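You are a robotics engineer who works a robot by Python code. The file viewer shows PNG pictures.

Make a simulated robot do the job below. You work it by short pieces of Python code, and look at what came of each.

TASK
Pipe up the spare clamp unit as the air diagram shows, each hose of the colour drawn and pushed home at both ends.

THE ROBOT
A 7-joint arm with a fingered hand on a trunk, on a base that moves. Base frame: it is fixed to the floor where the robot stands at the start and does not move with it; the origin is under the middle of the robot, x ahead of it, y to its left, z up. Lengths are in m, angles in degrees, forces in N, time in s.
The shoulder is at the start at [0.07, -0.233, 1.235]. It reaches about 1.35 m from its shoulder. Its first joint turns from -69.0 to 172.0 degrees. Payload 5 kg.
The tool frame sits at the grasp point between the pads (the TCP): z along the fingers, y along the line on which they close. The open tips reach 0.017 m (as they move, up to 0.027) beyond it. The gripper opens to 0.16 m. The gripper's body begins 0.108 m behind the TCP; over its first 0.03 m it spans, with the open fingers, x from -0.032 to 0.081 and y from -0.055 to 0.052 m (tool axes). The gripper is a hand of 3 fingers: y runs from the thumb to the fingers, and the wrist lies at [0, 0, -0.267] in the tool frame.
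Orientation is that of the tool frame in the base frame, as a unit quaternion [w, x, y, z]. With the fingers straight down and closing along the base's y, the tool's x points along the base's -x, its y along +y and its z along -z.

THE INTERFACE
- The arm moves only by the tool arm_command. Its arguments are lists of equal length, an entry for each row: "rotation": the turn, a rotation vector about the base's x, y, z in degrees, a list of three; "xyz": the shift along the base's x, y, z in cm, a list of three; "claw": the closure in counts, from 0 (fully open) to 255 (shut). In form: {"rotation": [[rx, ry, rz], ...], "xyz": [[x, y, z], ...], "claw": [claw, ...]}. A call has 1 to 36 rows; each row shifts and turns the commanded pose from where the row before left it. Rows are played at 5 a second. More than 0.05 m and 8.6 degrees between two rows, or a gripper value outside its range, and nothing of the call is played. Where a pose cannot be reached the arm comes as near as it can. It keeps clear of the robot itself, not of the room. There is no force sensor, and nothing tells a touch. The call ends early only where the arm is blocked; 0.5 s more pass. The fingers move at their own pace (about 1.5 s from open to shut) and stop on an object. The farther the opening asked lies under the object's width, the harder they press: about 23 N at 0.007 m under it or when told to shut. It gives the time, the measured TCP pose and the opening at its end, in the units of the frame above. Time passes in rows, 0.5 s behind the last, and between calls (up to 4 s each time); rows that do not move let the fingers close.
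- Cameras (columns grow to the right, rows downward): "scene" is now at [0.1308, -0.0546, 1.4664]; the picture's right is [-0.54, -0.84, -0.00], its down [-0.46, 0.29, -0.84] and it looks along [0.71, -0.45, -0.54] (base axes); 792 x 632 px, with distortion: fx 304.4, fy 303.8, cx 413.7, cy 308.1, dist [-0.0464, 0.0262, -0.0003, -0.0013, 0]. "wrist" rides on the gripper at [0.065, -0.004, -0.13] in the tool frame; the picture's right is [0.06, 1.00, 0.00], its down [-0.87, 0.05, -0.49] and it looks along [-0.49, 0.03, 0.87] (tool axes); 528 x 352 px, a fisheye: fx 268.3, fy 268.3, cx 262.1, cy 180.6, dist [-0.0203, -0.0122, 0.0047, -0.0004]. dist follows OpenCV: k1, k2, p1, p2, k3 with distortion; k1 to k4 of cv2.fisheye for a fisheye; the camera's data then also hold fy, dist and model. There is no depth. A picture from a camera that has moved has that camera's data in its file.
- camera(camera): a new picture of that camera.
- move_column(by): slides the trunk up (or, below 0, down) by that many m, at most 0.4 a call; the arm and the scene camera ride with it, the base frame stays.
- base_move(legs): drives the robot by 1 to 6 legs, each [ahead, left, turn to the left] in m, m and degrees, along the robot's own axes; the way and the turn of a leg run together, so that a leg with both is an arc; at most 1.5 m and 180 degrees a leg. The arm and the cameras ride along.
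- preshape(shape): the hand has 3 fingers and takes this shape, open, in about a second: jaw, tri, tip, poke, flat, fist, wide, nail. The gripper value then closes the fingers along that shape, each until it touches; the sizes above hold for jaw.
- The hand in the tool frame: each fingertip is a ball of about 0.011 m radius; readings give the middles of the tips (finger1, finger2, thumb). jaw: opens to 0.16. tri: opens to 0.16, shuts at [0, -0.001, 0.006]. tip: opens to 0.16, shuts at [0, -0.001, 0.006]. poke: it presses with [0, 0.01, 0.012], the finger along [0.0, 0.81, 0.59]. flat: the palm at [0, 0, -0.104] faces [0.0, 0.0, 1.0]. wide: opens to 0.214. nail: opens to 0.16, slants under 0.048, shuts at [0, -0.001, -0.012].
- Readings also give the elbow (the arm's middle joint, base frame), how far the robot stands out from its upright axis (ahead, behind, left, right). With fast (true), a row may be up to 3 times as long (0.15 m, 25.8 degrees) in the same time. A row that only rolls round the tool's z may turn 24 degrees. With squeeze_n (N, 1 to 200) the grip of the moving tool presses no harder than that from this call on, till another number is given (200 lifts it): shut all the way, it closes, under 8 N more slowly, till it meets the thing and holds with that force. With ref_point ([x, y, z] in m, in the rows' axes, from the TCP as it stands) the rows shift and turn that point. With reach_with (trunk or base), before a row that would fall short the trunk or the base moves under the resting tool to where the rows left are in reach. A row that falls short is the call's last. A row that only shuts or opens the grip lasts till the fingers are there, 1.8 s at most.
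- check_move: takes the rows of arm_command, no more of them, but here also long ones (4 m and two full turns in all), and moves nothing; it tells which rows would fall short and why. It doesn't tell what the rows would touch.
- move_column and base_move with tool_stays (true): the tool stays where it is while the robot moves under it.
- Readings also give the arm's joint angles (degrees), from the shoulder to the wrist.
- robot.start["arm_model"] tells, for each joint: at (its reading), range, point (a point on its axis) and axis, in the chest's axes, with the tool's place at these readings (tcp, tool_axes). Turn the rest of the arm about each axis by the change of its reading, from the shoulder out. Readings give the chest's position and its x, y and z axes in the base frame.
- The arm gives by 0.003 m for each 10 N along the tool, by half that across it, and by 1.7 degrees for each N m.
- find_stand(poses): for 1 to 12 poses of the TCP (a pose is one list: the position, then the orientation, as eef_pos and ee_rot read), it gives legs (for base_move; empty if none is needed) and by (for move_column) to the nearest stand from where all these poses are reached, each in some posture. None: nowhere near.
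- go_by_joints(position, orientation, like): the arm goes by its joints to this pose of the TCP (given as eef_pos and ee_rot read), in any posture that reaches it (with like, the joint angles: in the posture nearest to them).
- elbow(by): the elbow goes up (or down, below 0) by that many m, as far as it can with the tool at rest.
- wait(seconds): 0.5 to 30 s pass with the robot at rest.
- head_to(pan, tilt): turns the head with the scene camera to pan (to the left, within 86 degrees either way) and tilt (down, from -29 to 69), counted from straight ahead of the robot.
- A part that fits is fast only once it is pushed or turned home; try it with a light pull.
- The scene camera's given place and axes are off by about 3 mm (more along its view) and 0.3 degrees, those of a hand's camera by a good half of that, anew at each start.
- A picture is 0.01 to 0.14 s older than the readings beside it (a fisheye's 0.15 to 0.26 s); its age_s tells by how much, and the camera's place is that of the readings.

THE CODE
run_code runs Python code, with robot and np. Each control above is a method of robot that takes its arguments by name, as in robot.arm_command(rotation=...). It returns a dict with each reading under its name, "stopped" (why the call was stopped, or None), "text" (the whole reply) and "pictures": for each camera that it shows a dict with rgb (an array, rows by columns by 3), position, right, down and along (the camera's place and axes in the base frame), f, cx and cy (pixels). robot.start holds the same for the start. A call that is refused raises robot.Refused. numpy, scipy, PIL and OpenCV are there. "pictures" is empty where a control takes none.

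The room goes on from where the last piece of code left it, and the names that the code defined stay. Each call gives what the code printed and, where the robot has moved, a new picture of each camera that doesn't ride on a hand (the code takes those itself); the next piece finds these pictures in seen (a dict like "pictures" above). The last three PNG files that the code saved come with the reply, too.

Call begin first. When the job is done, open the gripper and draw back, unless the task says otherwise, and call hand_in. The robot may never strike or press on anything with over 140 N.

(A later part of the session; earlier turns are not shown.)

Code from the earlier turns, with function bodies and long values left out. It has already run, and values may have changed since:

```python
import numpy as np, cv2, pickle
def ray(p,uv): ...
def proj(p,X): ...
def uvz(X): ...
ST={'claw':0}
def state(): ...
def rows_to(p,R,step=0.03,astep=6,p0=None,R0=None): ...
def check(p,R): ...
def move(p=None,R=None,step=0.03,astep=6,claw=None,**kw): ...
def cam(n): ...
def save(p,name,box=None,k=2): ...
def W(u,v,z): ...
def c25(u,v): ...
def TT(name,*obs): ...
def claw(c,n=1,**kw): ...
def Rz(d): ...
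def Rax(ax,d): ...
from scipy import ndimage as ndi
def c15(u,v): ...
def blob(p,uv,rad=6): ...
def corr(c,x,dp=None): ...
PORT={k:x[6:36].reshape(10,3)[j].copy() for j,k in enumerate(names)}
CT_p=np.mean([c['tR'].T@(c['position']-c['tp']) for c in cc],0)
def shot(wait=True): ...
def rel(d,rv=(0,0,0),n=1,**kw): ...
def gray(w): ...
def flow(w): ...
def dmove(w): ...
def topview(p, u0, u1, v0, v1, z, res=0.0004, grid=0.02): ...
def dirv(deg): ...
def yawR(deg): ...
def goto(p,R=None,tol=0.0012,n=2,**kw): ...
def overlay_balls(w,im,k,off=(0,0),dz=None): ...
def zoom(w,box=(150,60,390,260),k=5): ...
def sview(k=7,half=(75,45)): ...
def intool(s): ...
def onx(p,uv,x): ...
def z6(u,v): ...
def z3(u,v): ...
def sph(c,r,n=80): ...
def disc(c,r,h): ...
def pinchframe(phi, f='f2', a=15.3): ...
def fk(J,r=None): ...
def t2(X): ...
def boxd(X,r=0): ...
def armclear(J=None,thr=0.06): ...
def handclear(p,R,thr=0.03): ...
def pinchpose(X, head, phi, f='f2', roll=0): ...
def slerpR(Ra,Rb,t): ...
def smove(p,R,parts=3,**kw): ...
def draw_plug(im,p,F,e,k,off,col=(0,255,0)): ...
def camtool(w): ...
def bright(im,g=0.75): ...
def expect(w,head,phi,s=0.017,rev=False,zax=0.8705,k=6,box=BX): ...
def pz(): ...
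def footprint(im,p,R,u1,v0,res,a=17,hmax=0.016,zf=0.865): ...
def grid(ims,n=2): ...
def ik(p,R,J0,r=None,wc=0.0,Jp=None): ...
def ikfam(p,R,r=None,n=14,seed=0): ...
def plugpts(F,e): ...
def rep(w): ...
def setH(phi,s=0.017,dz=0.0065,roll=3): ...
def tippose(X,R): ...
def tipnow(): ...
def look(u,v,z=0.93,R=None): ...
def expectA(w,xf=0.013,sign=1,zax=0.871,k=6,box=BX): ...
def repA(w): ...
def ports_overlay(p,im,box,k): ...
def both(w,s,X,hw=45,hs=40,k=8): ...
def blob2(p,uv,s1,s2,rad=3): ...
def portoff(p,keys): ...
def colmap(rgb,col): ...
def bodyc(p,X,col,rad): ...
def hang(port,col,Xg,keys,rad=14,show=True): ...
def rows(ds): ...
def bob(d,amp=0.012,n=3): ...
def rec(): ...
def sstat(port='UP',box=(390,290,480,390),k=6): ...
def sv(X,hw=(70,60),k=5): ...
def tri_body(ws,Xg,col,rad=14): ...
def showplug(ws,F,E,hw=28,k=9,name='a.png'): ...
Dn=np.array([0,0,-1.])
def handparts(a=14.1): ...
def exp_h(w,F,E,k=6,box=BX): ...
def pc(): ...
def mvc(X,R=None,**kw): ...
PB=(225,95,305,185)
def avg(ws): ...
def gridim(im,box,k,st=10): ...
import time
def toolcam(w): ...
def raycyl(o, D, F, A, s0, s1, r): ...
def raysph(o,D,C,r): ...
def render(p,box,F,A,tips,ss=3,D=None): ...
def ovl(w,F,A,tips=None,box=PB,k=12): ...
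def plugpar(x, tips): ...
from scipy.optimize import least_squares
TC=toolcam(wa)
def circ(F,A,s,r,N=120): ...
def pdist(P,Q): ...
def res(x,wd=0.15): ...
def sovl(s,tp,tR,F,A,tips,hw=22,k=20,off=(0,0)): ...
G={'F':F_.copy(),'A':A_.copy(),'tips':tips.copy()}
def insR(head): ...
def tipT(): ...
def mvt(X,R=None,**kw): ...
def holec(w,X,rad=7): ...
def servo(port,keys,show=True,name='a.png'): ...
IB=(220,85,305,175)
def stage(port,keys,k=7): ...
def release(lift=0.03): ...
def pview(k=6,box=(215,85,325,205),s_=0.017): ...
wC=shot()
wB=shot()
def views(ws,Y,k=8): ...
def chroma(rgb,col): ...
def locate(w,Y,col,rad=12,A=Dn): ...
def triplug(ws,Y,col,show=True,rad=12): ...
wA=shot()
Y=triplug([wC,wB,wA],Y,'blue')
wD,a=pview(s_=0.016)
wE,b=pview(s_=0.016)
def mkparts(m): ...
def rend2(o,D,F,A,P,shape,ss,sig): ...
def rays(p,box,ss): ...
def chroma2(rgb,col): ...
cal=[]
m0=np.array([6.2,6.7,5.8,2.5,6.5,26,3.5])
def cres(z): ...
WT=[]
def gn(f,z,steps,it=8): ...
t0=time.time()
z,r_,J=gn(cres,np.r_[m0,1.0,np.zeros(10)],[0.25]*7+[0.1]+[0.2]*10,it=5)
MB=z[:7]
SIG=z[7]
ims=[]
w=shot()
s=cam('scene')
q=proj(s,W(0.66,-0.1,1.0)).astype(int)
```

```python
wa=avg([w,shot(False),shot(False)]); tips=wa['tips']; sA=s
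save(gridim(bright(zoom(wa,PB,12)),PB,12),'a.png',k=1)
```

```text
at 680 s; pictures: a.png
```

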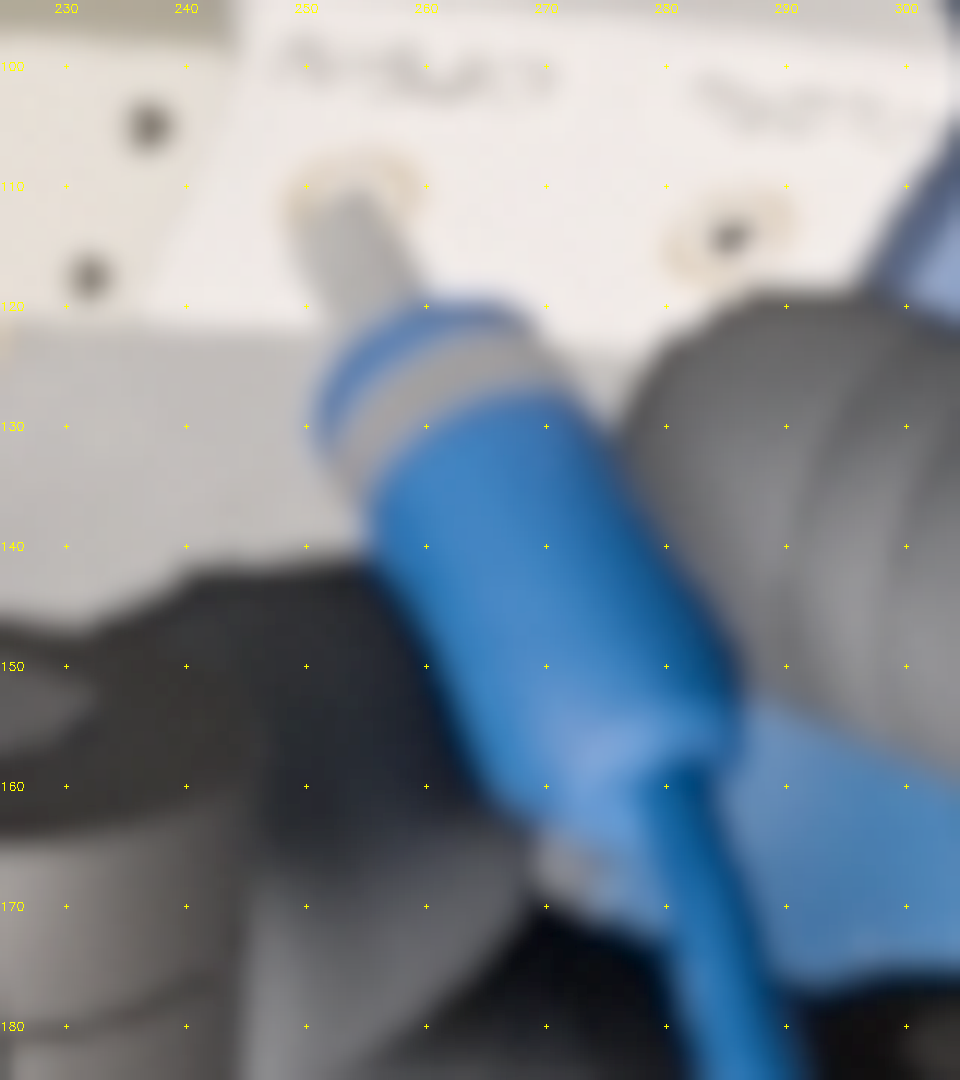

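```python
def fitplug(wa,tip,ring,rb,bb,junc,bias=0.003,prior=(0,0.02),tilt=(0,0.0)):
    tips=wa['tips']; picks={(0,6.2):ring,(2.5,6.7):rb,(6.5,5.8):bb,(-13,2.4):tip}
    def res(x):
        F,A=plugpar(x,tips); r=[pdist(P,proj(TC,circ(F,A,*k))) for k,P in picks.items() if len(P)]
        r.append((proj(TC,F-A*0.026)-junc)); r.append([(x[0]-prior[0])*prior[1],x[1]*0.01,(x[3]-tilt[0])*tilt[1]])
        return np.concatenate(r)
    so=least_squares(res,[-1,0,15,0,-10]); F,A=plugpar(so.x,tips); d=F-CT_p; d/=np.linalg.norm(d); F=F+d*bias
    print('de,dl,s,tilt_l,tilt_e',so.x.round(2),'rms',np.sqrt((so.fun**2).mean()).round(2),'F',F,'A',A)
    G.update(F=F,A=A,tips=tips.copy())
fitplug(wa,[(249.3,113.5),(251,111.3),(254,110.3)],[(250.3,129),(252.5,124.7),(256,121.3),(260,119.3),(264,119),(267.5,120)],[(253,131),(256,126.5),(260,123.3),(265,121.8)],[(255.5,136),(258,132.3),(262,129),(266,127.3),(270.5,127)],(280.3,159.7))
a=ovl(wa,G['F'],G['A'],tips,k=8); b=sovl(sA,wa['tp'],wa['tR'],G['F'],G['A'],tips,hw=18,k=20)
save(np.hstack([a,b]),'a.png',k=1)
```

```text
de,dl,s,tilt_l,tilt_e [-4.94  1.81 13.01 -1.15 -9.4 ] rms 0.4 F [ 0.016  -0.0027  0.016 ] A [ 0.3989 -0.4203  0.815 ]
at 680 s; pictures: a.png
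```

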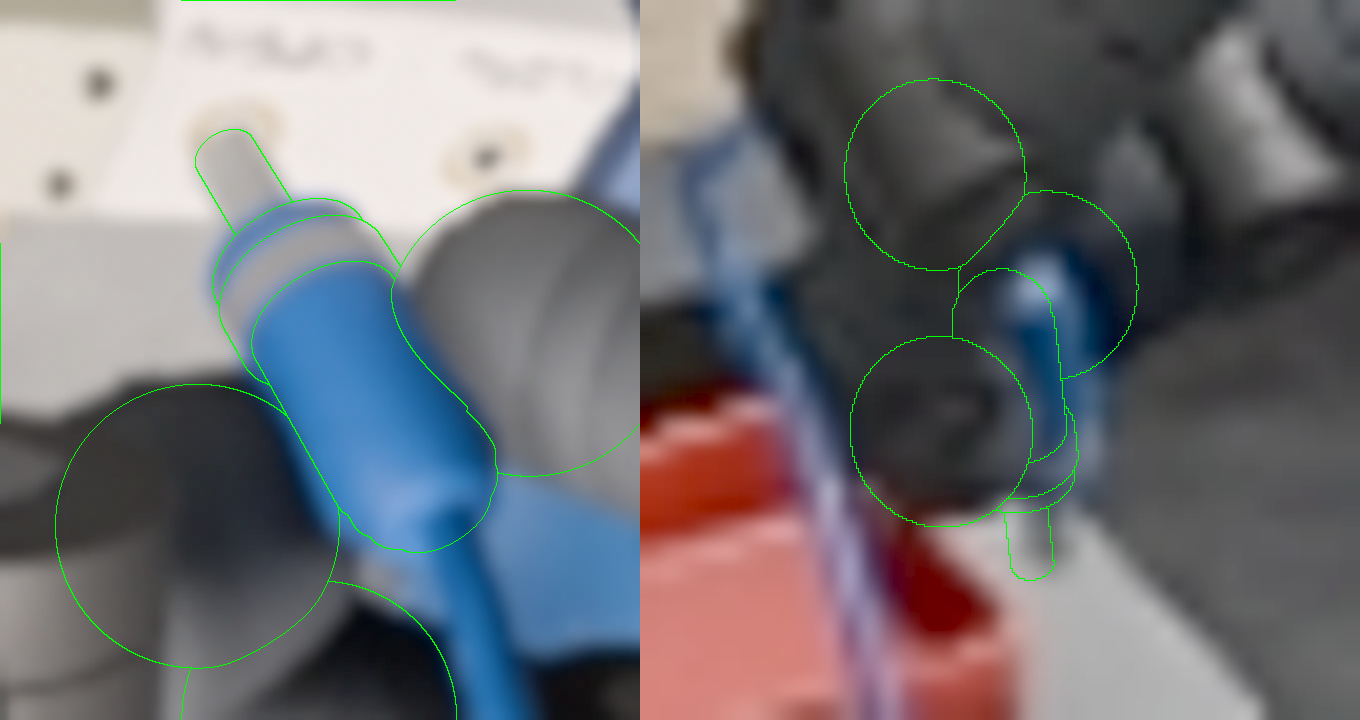

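```python
d=G['F']-CT_p; d/=np.linalg.norm(d); G['F']=G['F']-d*0.0012
RI=insR(-50); print(handclear(PORT['UP']-RI@tipT()-[0,0,0.013],RI), check(PORT['UP']-RI@tipT(),RI))
mvt(PORT['UP']+W(0.02,0.03,0.11),RI,step=0.015,astep=3)
mvt(PORT['UP']+[0,0,0.03],RI,step=0.012)
w,T,o=servo('UP',['UP','DOWN'],name='b.png'); save(w,'a.png',k=2)
```

```text
{'blocks': (0.0, 'f1tip')} every row is in reach
fingertips at the last pose, as now bent (base frame): [[0.475, -0.409, 0.937], [0.453, -0.432, 0.948], [0.449, -0.418, 0.937]]
at [ 0.4862 -0.3977  1.0519] err mm [ 2.4  0.2 -1.2] deg 0.5 w 0.0002 J [100.2, 65.9, -90.0, 105.7, -62.5, 13.4, 37.7]
at [ 0.4516 -0.416   0.9726] err mm [-2.6  2.5 -0.5] deg 0.3 w 0.0002 J [92.3, 65.2, -89.8, 100.2, -58.0, 12.1, 30.7]
port offs mm {'UP': array([-0.6,  1.4]), 'DOWN': array([-1.1,  1.3])} tip-port [-1.8  1.7 28.4] axis [ 0.002  0.    -1.   ]
at 685 s; pictures: scene, b.png, a.png
```

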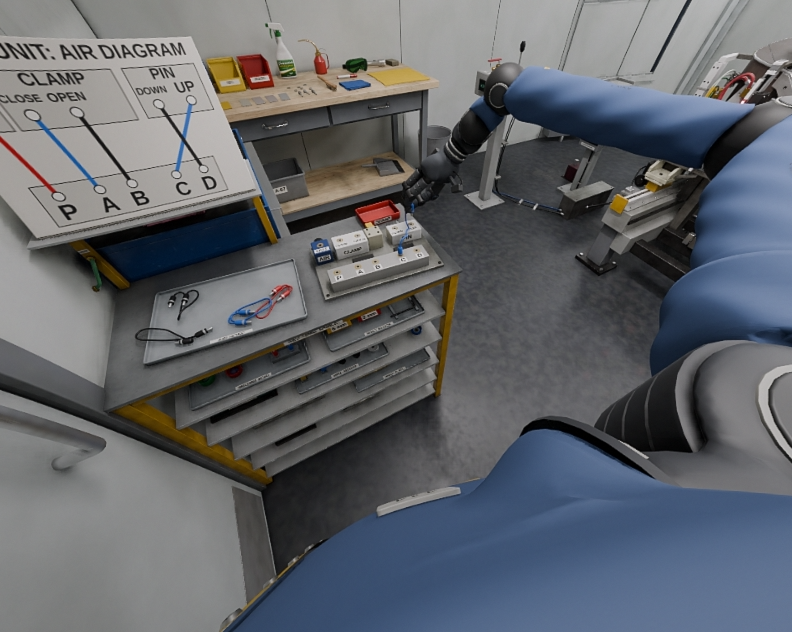

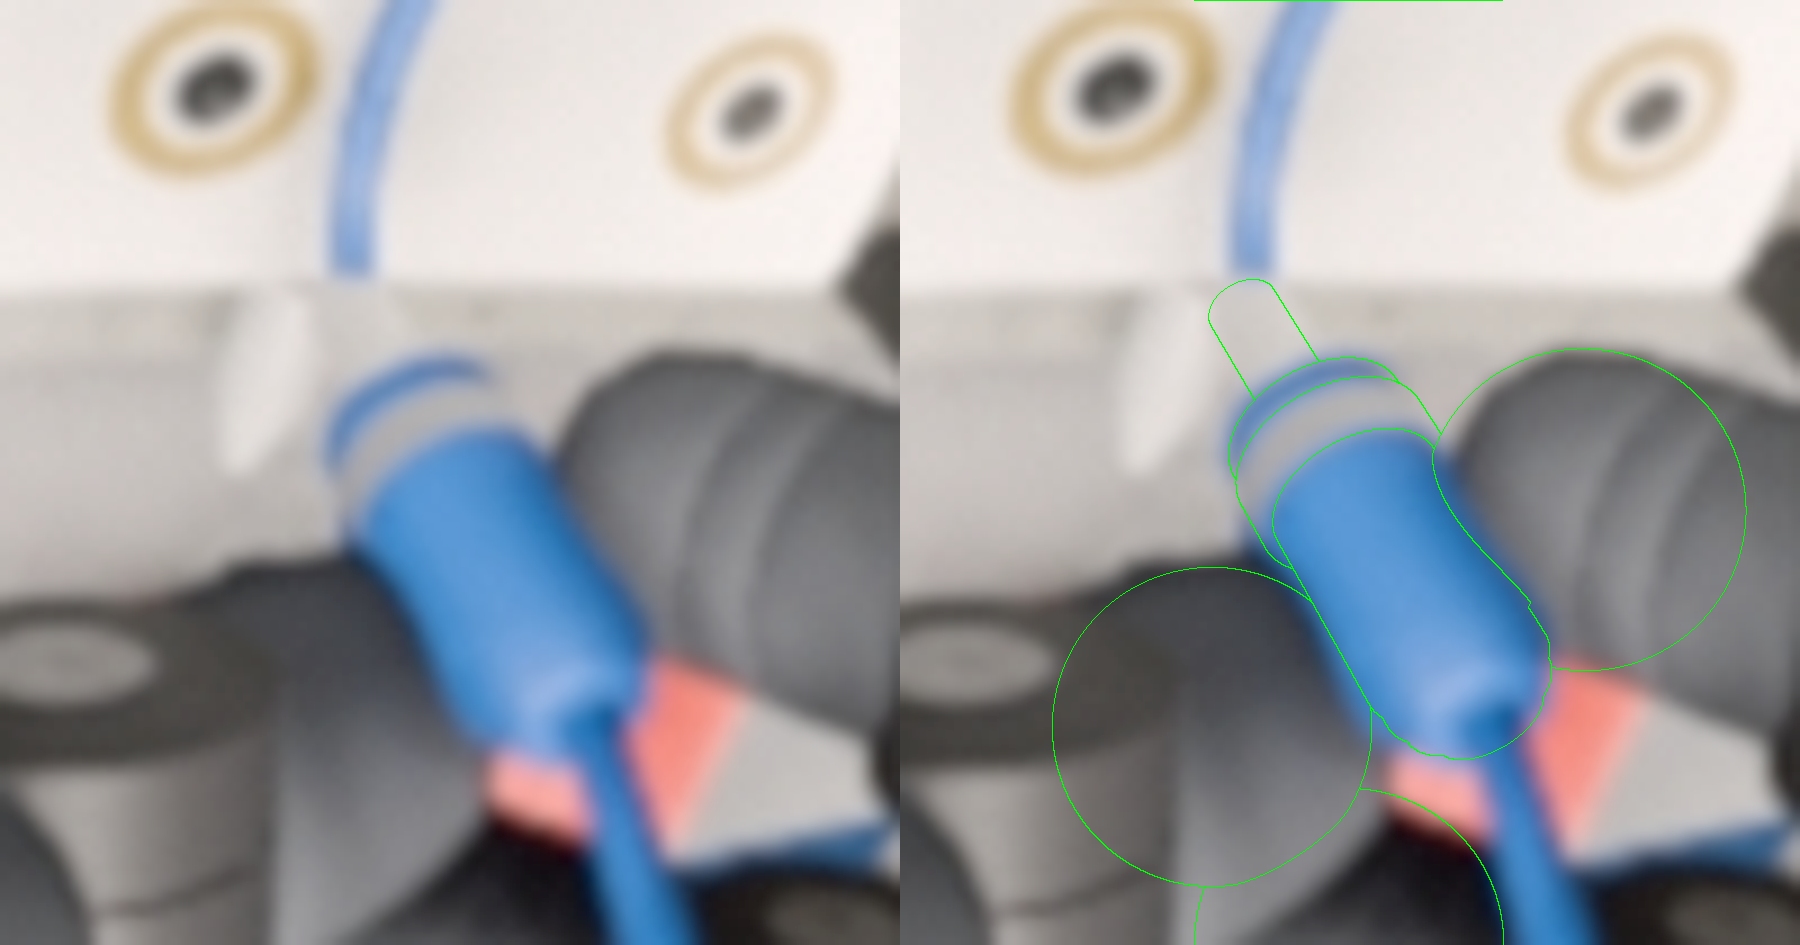

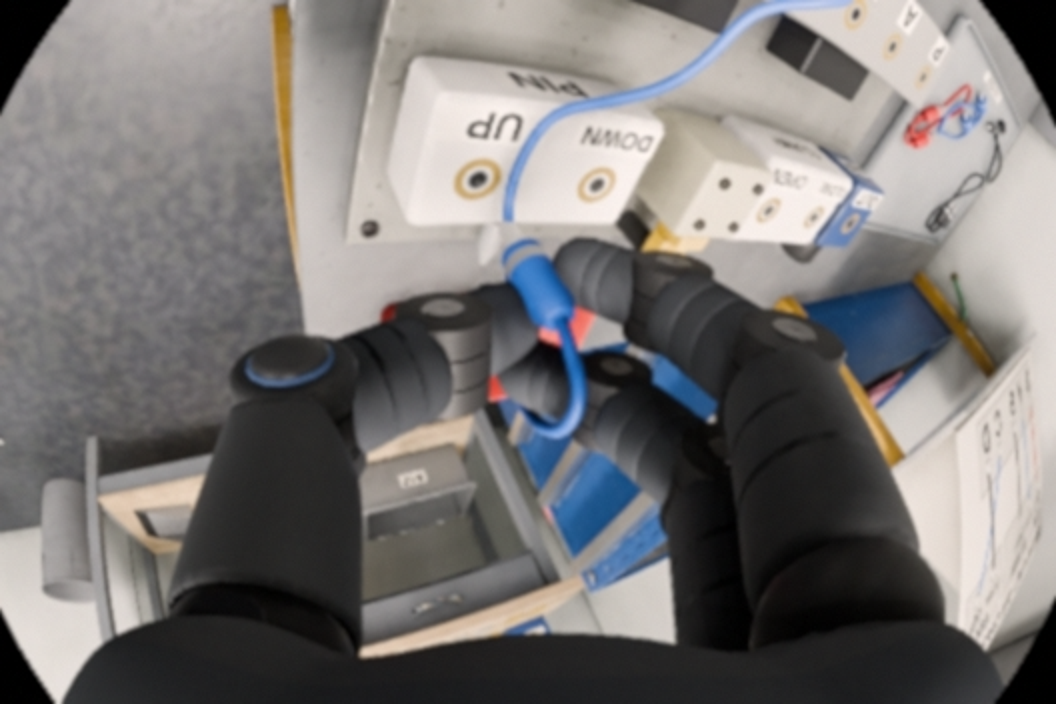

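```python
RI=insR(-20); print(check(PORT['UP']-RI@tipT(),RI))
mvt(PORT['UP']+W(0.03,0.0,0.06),RI,step=0.012,astep=4)
mvt(PORT['UP']+W(0.03,0.0,0.02),RI,step=0.012)
mvt(PORT['UP']+W(0.0,0.0,0.018),RI,step=0.008)
w,T,o=servo('UP',['UP','DOWN'],show=False); save(w,'a.png',k=2)
```

```text
every row is in reach
fingertips at the last pose, as now bent (base frame): [[0.473, -0.405, 0.939], [0.465, -0.436, 0.949], [0.455, -0.426, 0.938]]
at [ 0.4881 -0.4341  1.0067] err mm [ 1.3 -2.1  3.6] deg 0.4 w 0.0002 J [97.8, 55.7, -93.2, 87.0, -69.7, 31.4, 0.8]
at [ 0.4836 -0.4327  0.9605] err mm [-3.2 -0.7 -2.6] deg 0.4 w 0.0002 J [94.6, 56.0, -93.5, 87.0, -67.3, 29.9, -0.9]
at [ 0.4609 -0.4197  0.9617] err mm [2.  1.3 0.6] deg 0.2 w 0.0002 J [94.7, 57.5, -93.6, 86.0, -68.2, 30.6, -2.8]
port offs mm {'UP': array([-1. , -0.7])} tip-port [ 2.4  0.6 16.1] axis [-0.001  0.    -1.   ]
at 690 s; pictures: scene, a.png
```

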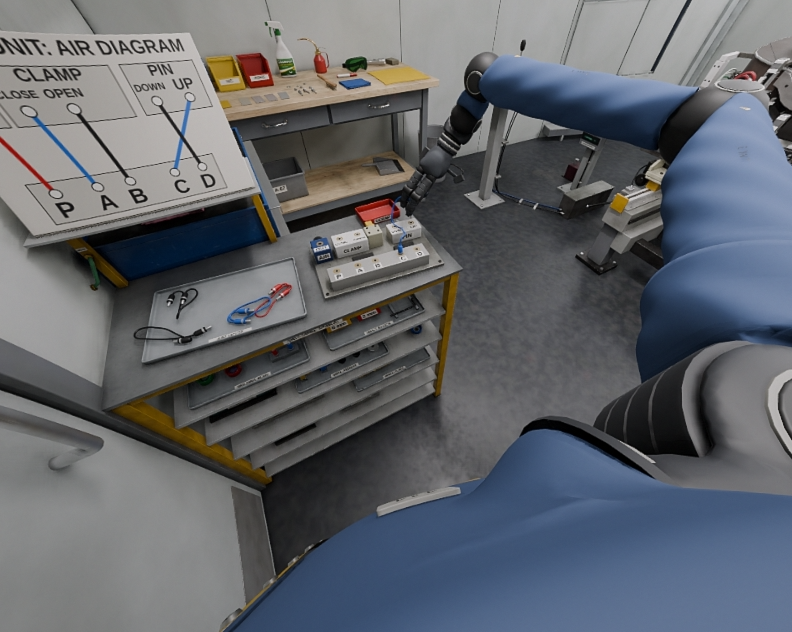

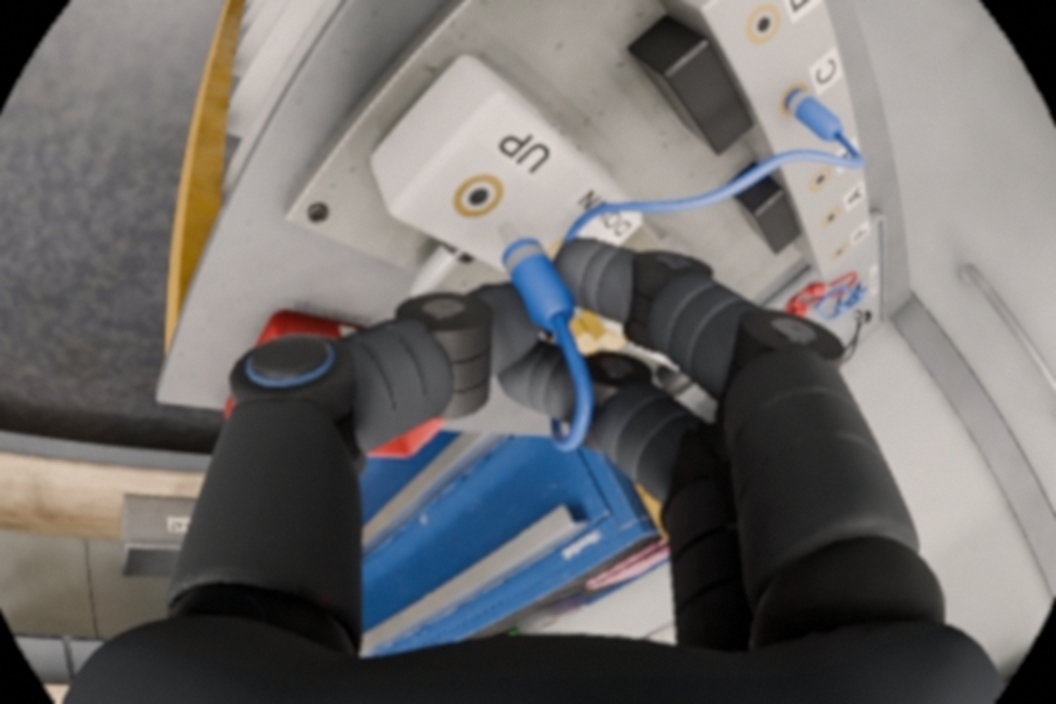

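```python
def align(port,keys,h,n=2,tol=0.0006):
    for i in range(n+1):
        w,T,o=servo(port,keys,show=False)
        if not o: print('no port seen'); return w
        off=o[port] if port in o else np.mean(list(o.values()),0)
        d=PORT[port]+off+[0,0,h]-T
        if i==n or (np.linalg.norm(d[:2])<tol and abs(d[2])<0.0015): break
        if np.linalg.norm(d[:2])<tol: d[:2]=0
        rel(d,n=max(1,int(np.linalg.norm(d)/0.005)))
    print('left',(uvz(d)*1000).round(1)); return w
w=align('UP',['UP'],0.007,n=3)
ims=[np.vstack([bright(zoom(w,IB,7)),ovl(w,G['F'],G['A'],G['tips'],box=IB,k=7)])]
for dz in (-0.004,-0.004):
    rel([0,0,dz],n=2); a,b,w=stage('UP',['UP']); ims.append(np.vstack([a,b]))
save(np.hstack(ims),'a.png',k=1)
```

```text
port offs mm {'UP': array([-0.2, -0.6])} tip-port [ 2.4  0.5 16.1] axis [-0.001  0.    -1.   ]
port offs mm {'UP': array([ 0.6, -0.5])} tip-port [ 0.7 -1.   6.6] axis [ 0.001  0.001 -1.   ]
left [-0.1  0.5  0.4]
port offs mm {'UP': array([-0.1,  0.9])} tip-port [0.2 0.8 3.9] axis [ 0.     0.002 -1.   ]
port offs mm {} tip-port [-0.8 -0.4  0.3] axis [-0.    -0.001 -1.   ]
at 694 s; pictures: scene, a.png
```

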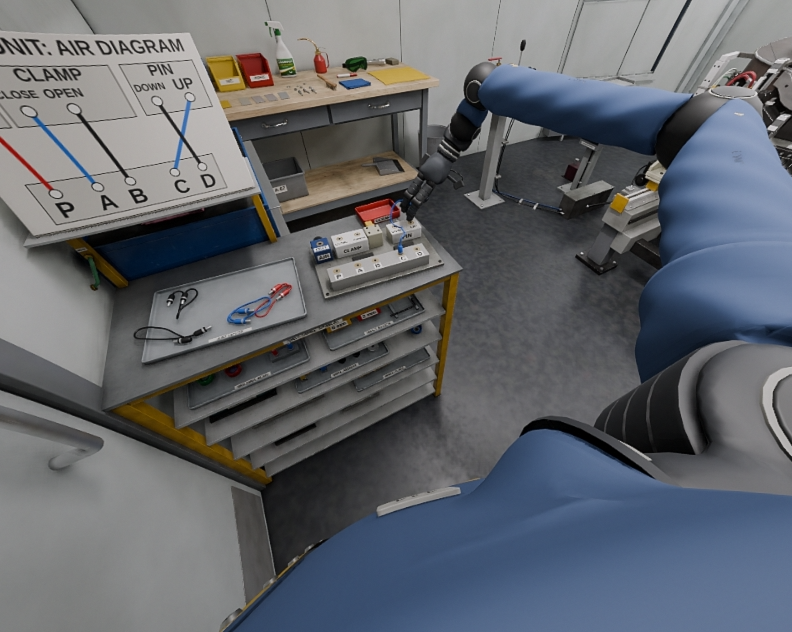

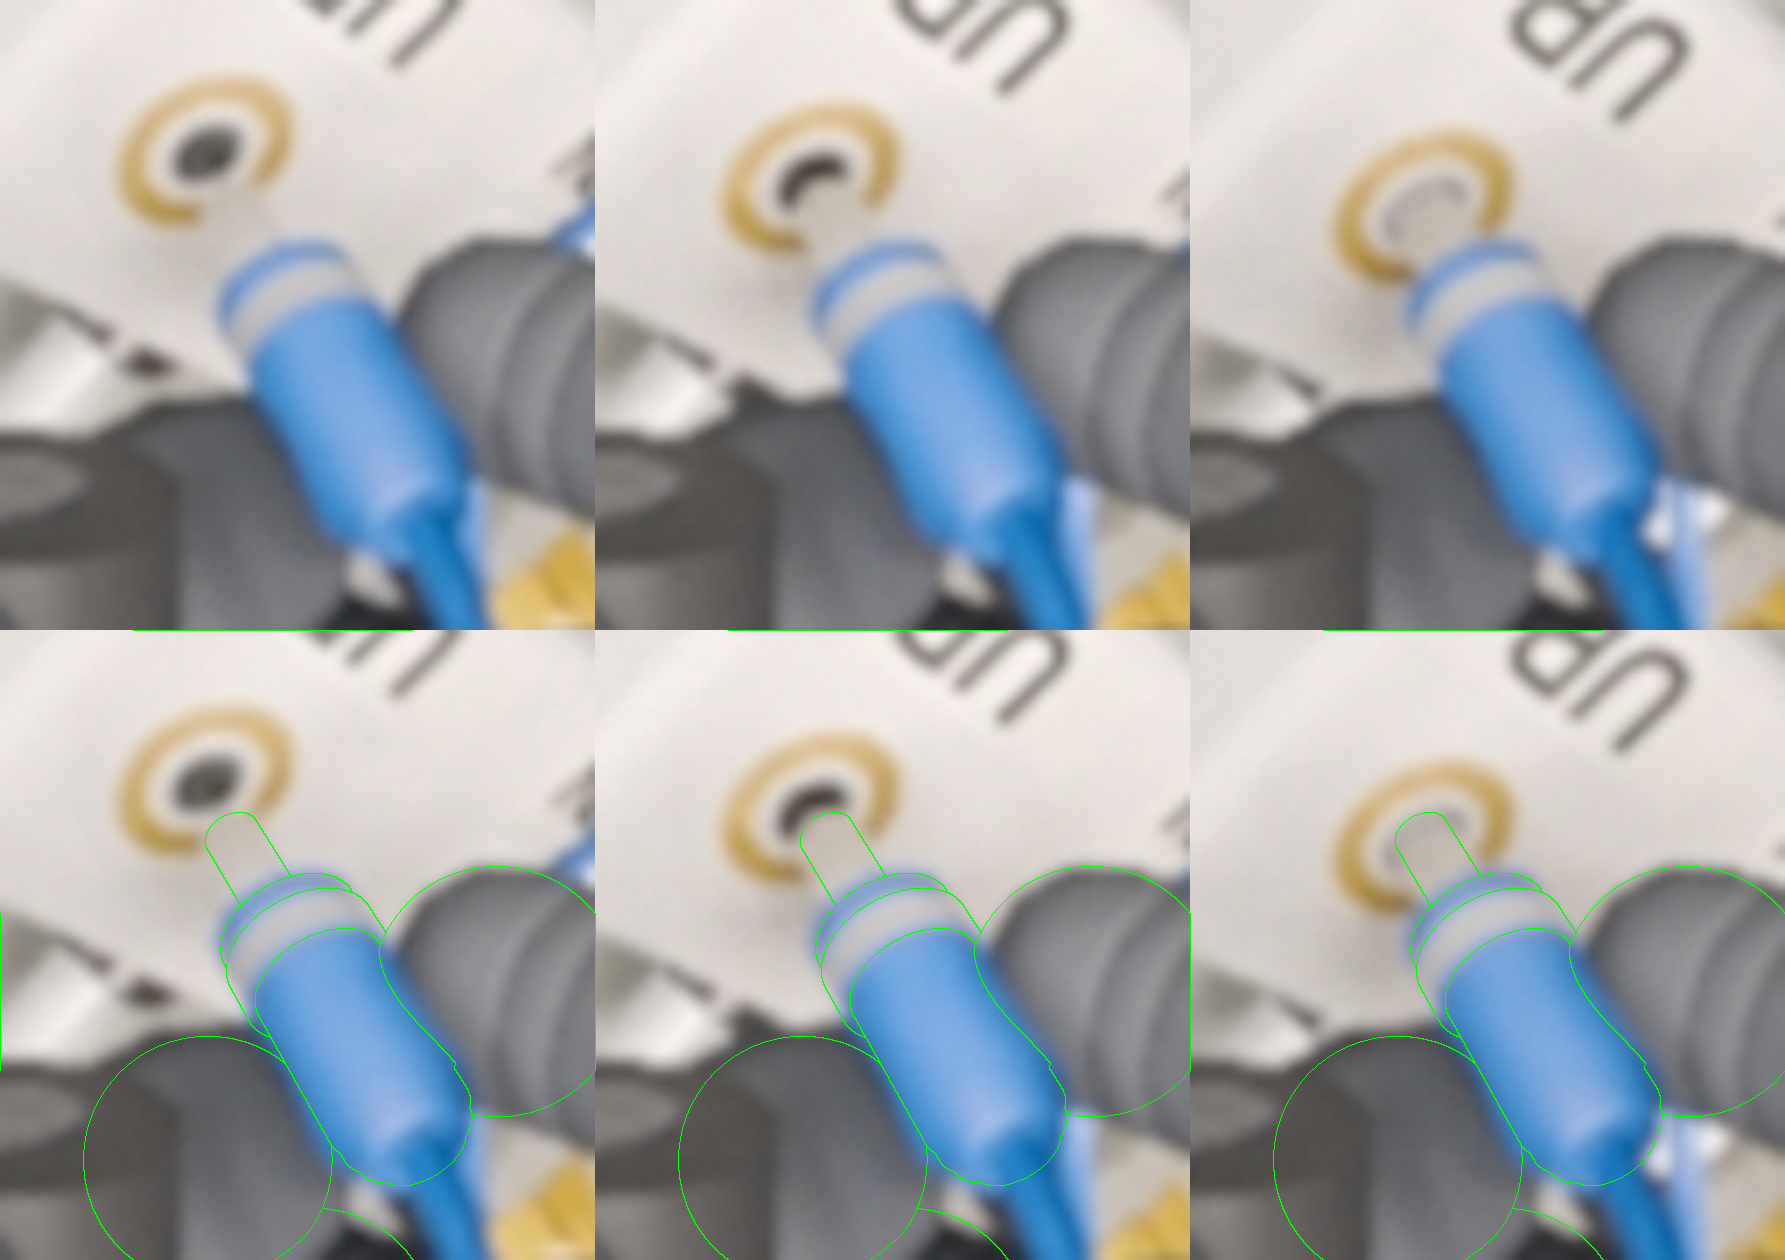

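```python
ims=[]
for dz in (-0.002,-0.002):
    rel([0,0,dz],n=2); a,b,w=stage('UP',['UP']); ims.append(np.vstack([a,b]))
save(np.hstack(ims),'a.png',k=1)
```

```text
port offs mm {} tip-port [-0.3 -0.2 -0.2] axis [-0.001  0.001 -1.   ]
port offs mm {} tip-port [ 0.2 -0.5 -3.8] axis [ 0.002  0.002 -1.   ]
at 696 s; pictures: scene, a.png
```

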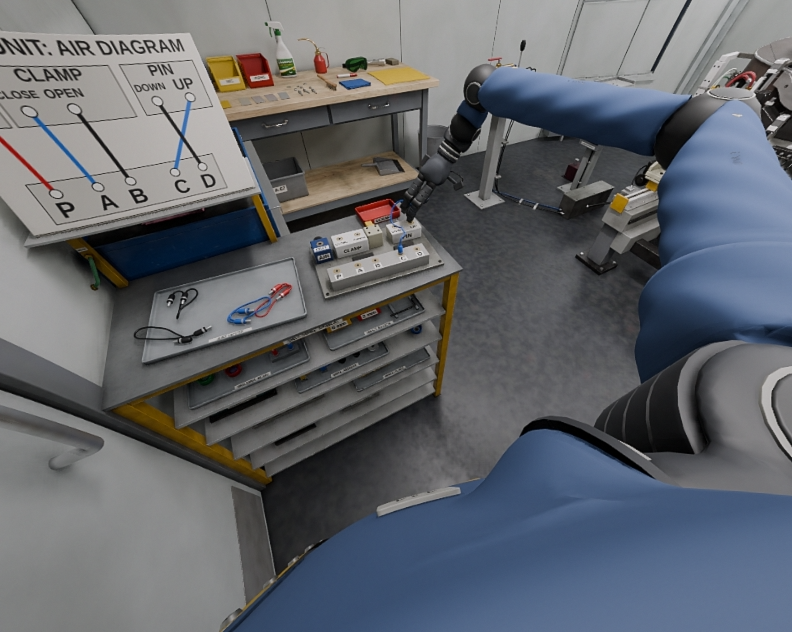

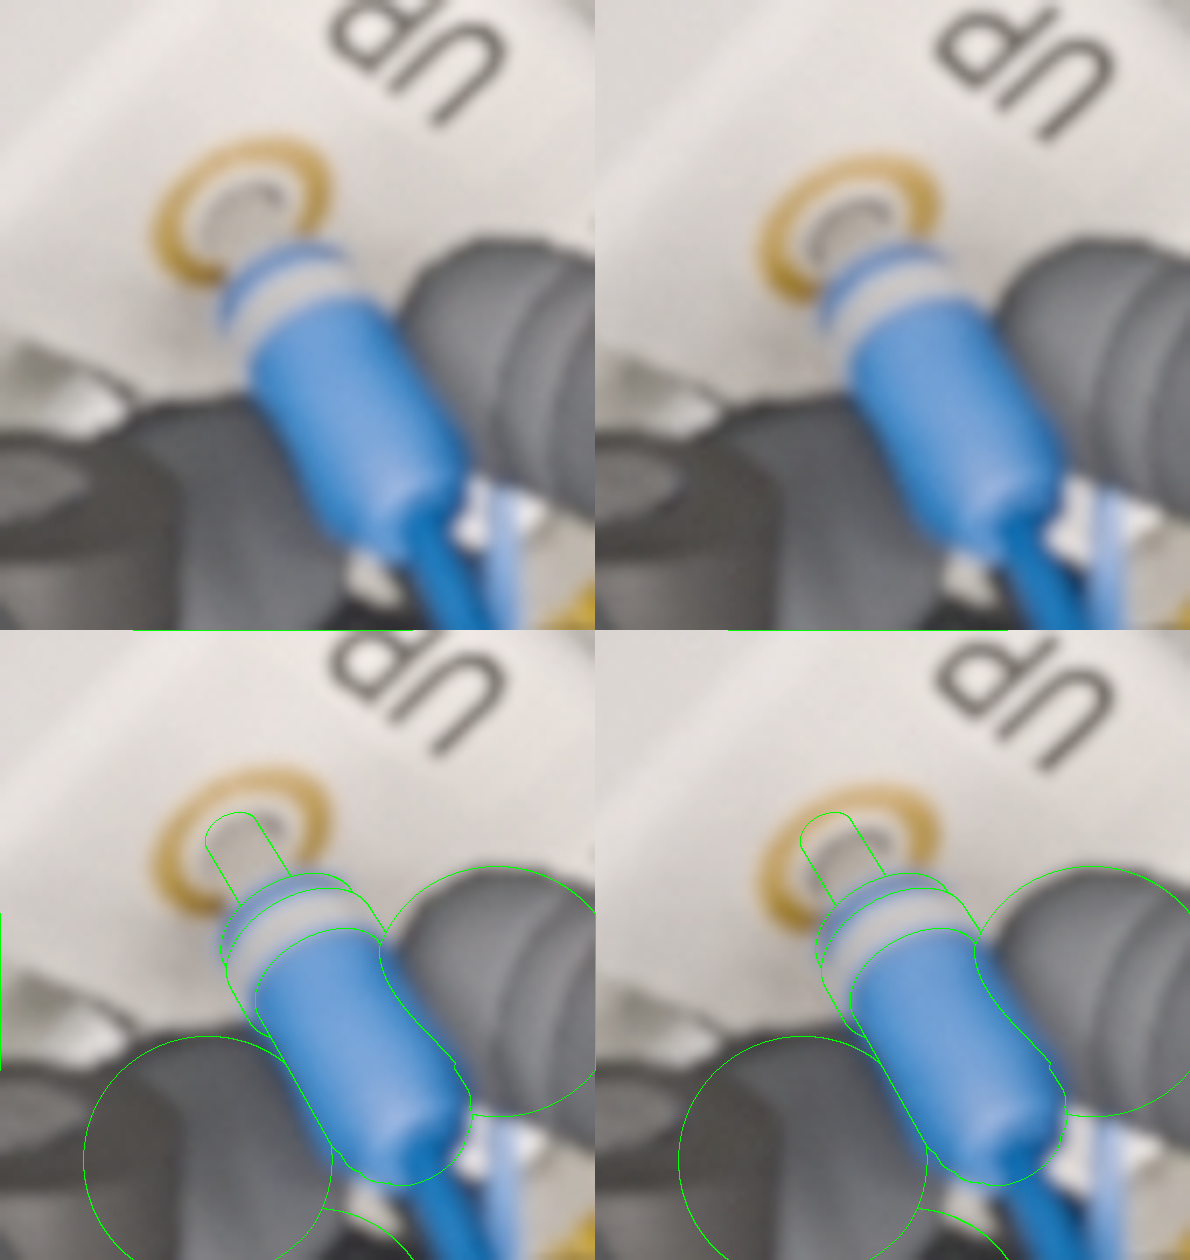

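```python
ims=[]
for dz in (-0.005,-0.005,-0.004):
    rel([0,0,dz],n=3); a,b,w=stage('UP',['UP']); ims.append(np.vstack([a,b])); print(ST['r']['fingertips'])
save(np.hstack(ims),'a.png',k=1)
```

```text
port offs mm {} tip-port [-0.2 -0.6 -7.1] axis [ 0.001  0.002 -1.   ]
[[0.0141, 0.0163, 0.0076], [-0.0145, 0.0013, 0.0017], [-0.0002, -0.0084, 0.0036]]
port offs mm {} tip-port [-0.2  0.4 -8.5] axis [ 0.002  0.002 -1.   ]
[[0.0141, 0.0163, 0.0076], [-0.0145, 0.0013, 0.0017], [-0.0002, -0.0084, 0.0036]]
port offs mm {} tip-port [ -0.1  -0.4 -13.1] axis [ 0.  0. -1.]
[[0.0146, 0.0157, 0.008], [-0.0151, 0.0024, 0.0031], [-0.0006, -0.0064, 0.0026]]
at 700 s; pictures: scene, a.png
```

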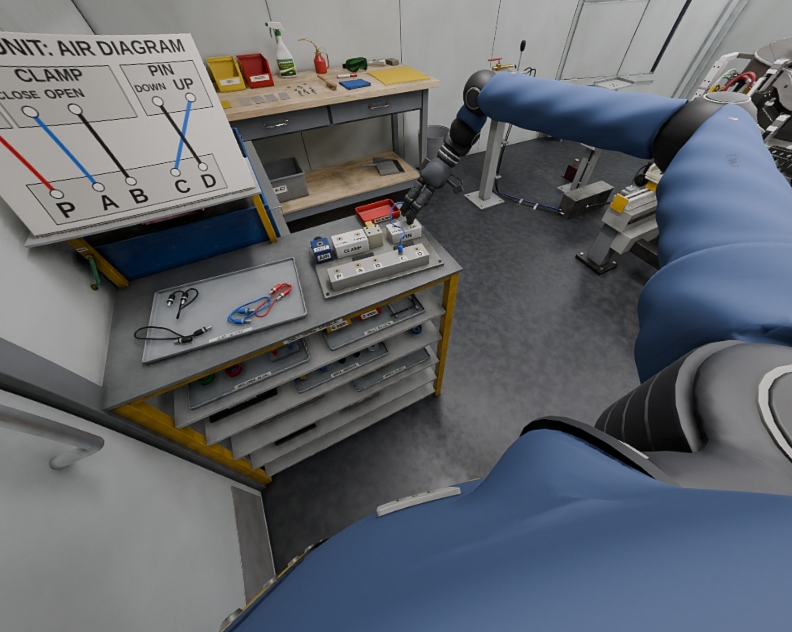

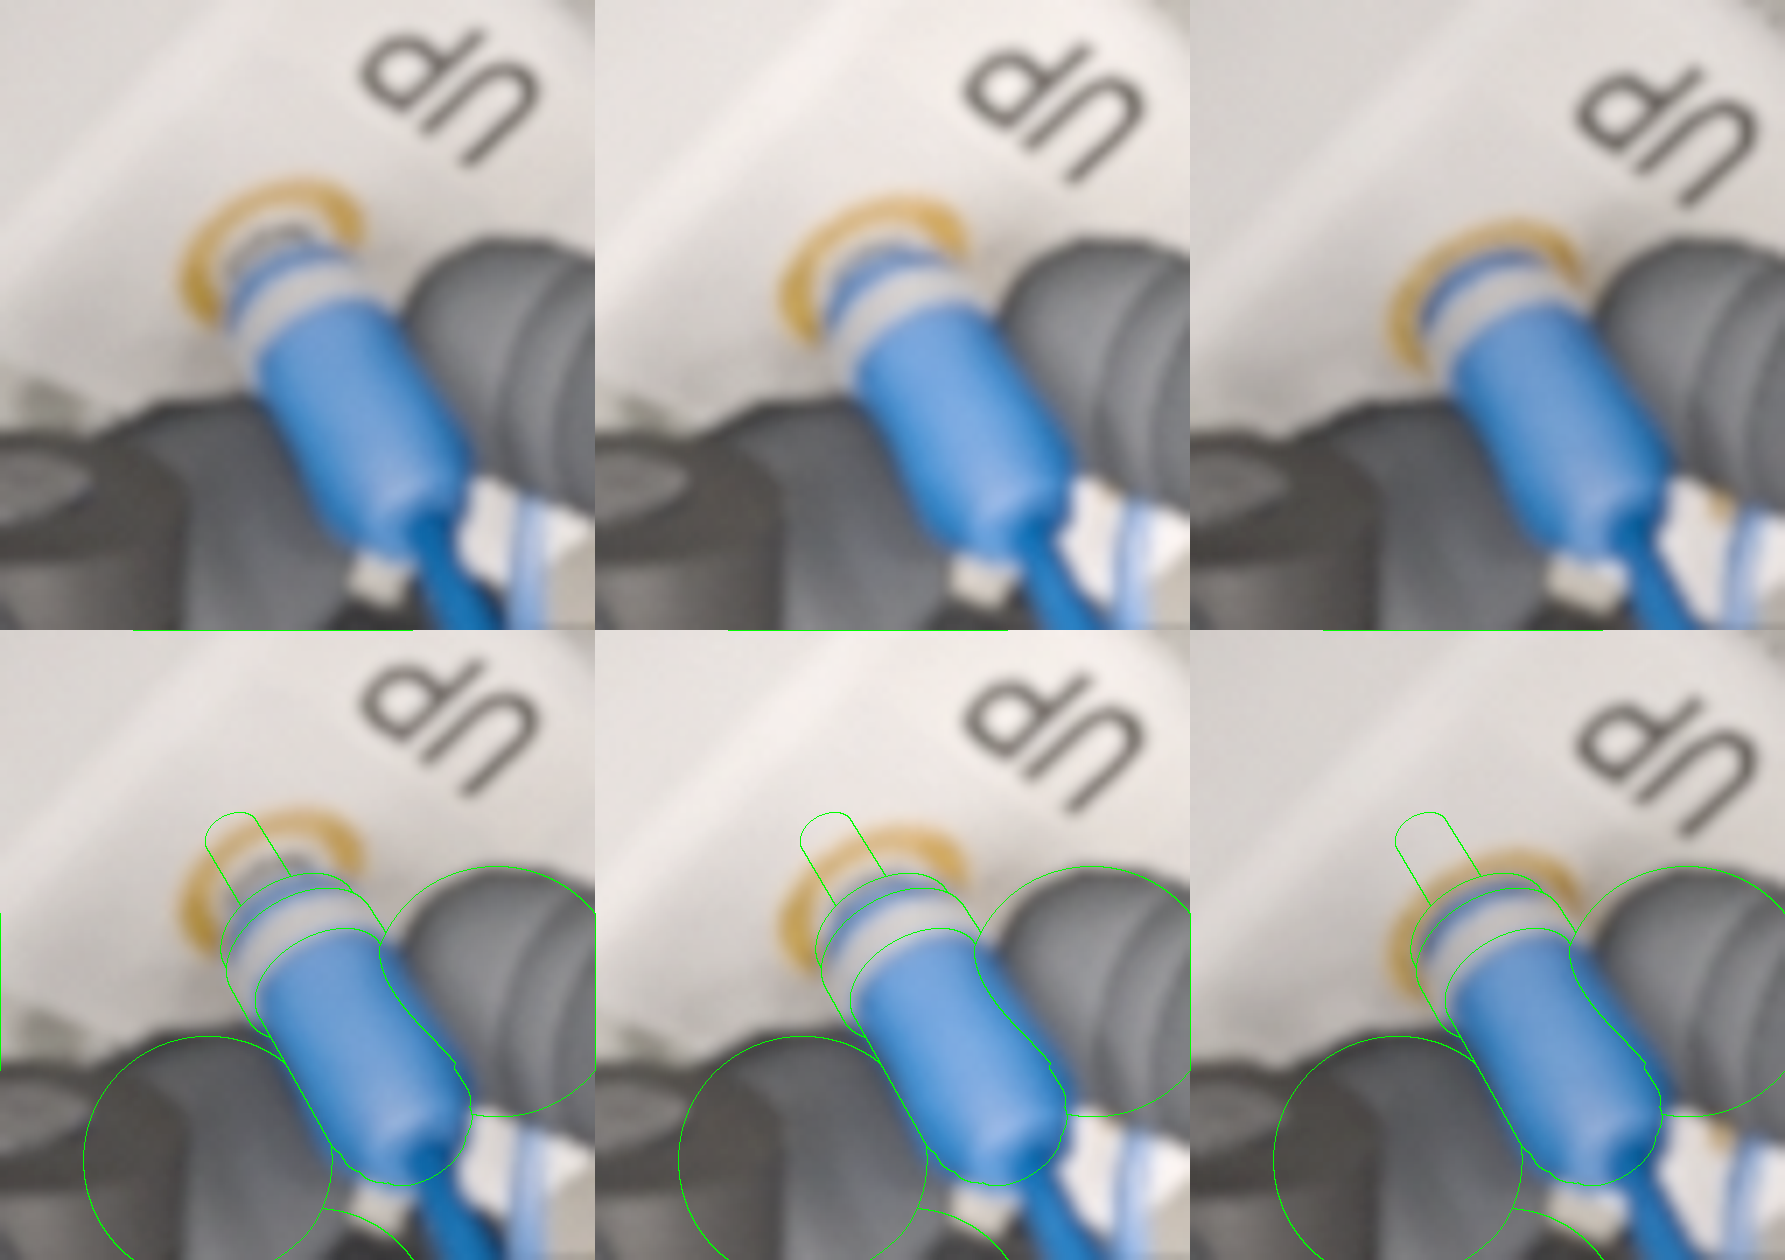

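```python
ims=[]
for dz in (-0.004,0.0075,0.003):
    rel([0,0,dz],n=3); a,b,w=stage('UP',['UP']); ims.append(a); print(ST['r']['fingertips'])
save(np.hstack(ims),'a.png',k=1)
```

```text
port offs mm {} tip-port [ -0.   -0.5 -14.2] axis [ 0.004 -0.001 -1.   ]
[[0.0155, 0.0175, 0.0081], [-0.0151, 0.0024, 0.0031], [-0.0006, -0.0064, 0.0026]]
port offs mm {} tip-port [ -0.6  -0.6 -12.9] axis [ 0.001  0.001 -1.   ]
[[0.015, 0.0157, 0.0085], [-0.0151, 0.0024, 0.0031], [-0.0006, -0.0064, 0.0026]]
port offs mm {} tip-port [  1.4   1.2 -12. ] axis [-0.001 -0.002 -1.   ]
[[0.015, 0.0157, 0.0085], [-0.0151, 0.0024, 0.0031], [0.0001, -0.0082, 0.0032]]
at 704 s; pictures: scene, a.png
```

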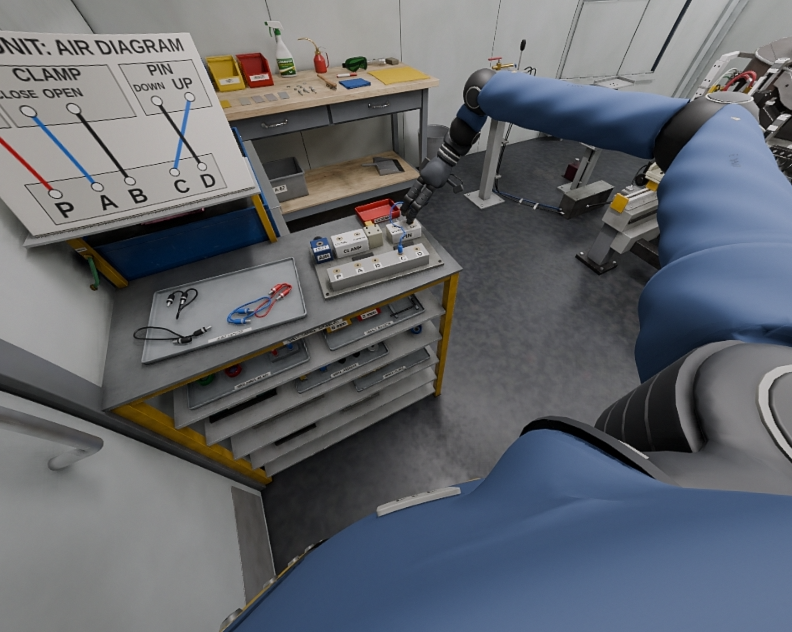

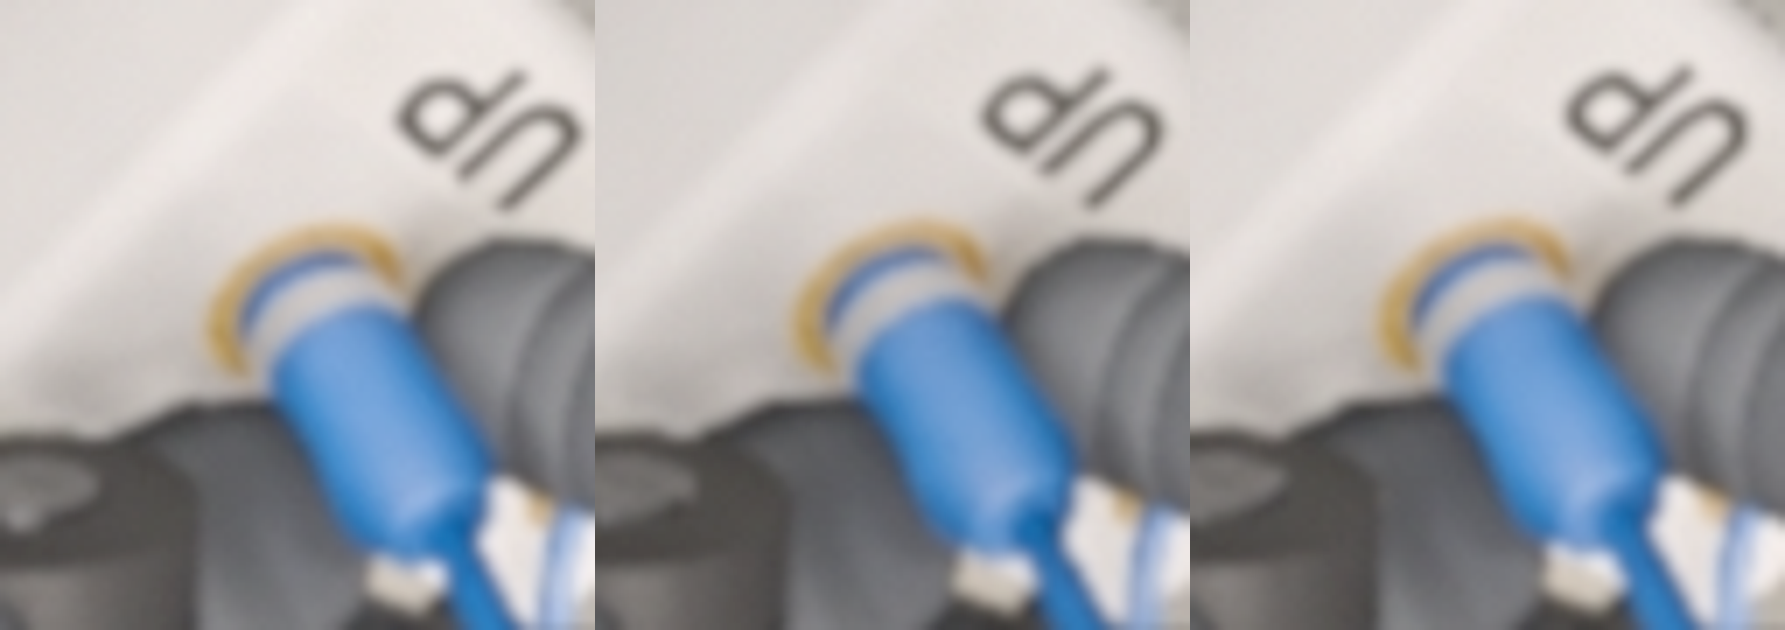

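```python
ims=[]
for dz in (0.002,-0.007,0.0035):
    rel([0,0,dz],n=2); a,b,w=stage('UP',['UP']); ims.append(a)
save(np.hstack(ims),'b.png',k=1)
release()
claw(205)
rel(-dirv(-20)*0.03+[0,0,0.012],n=3)
rel(-dirv(-20)*0.04+[0,0,0.05],n=4)
w=shot(); save(w,'a.png',k=2)
```

```text
port offs mm {} tip-port [  0.2  -0.2 -11.4] axis [-0.001 -0.002 -1.   ]
port offs mm {} tip-port [ -0.5   0.3 -12.4] axis [ 0.003 -0.001 -1.   ]
port offs mm {} tip-port [ -0.6   0.7 -12.1] axis [ 0.001 -0.    -1.   ]
claw 205 w 0.0297 [[0.0154, 0.0264, 0.0071], [-0.0158, 0.0257, 0.0065], [0.0003, -0.0265, 0.0046]]
at 714 s; pictures: scene, b.png, a.png
```

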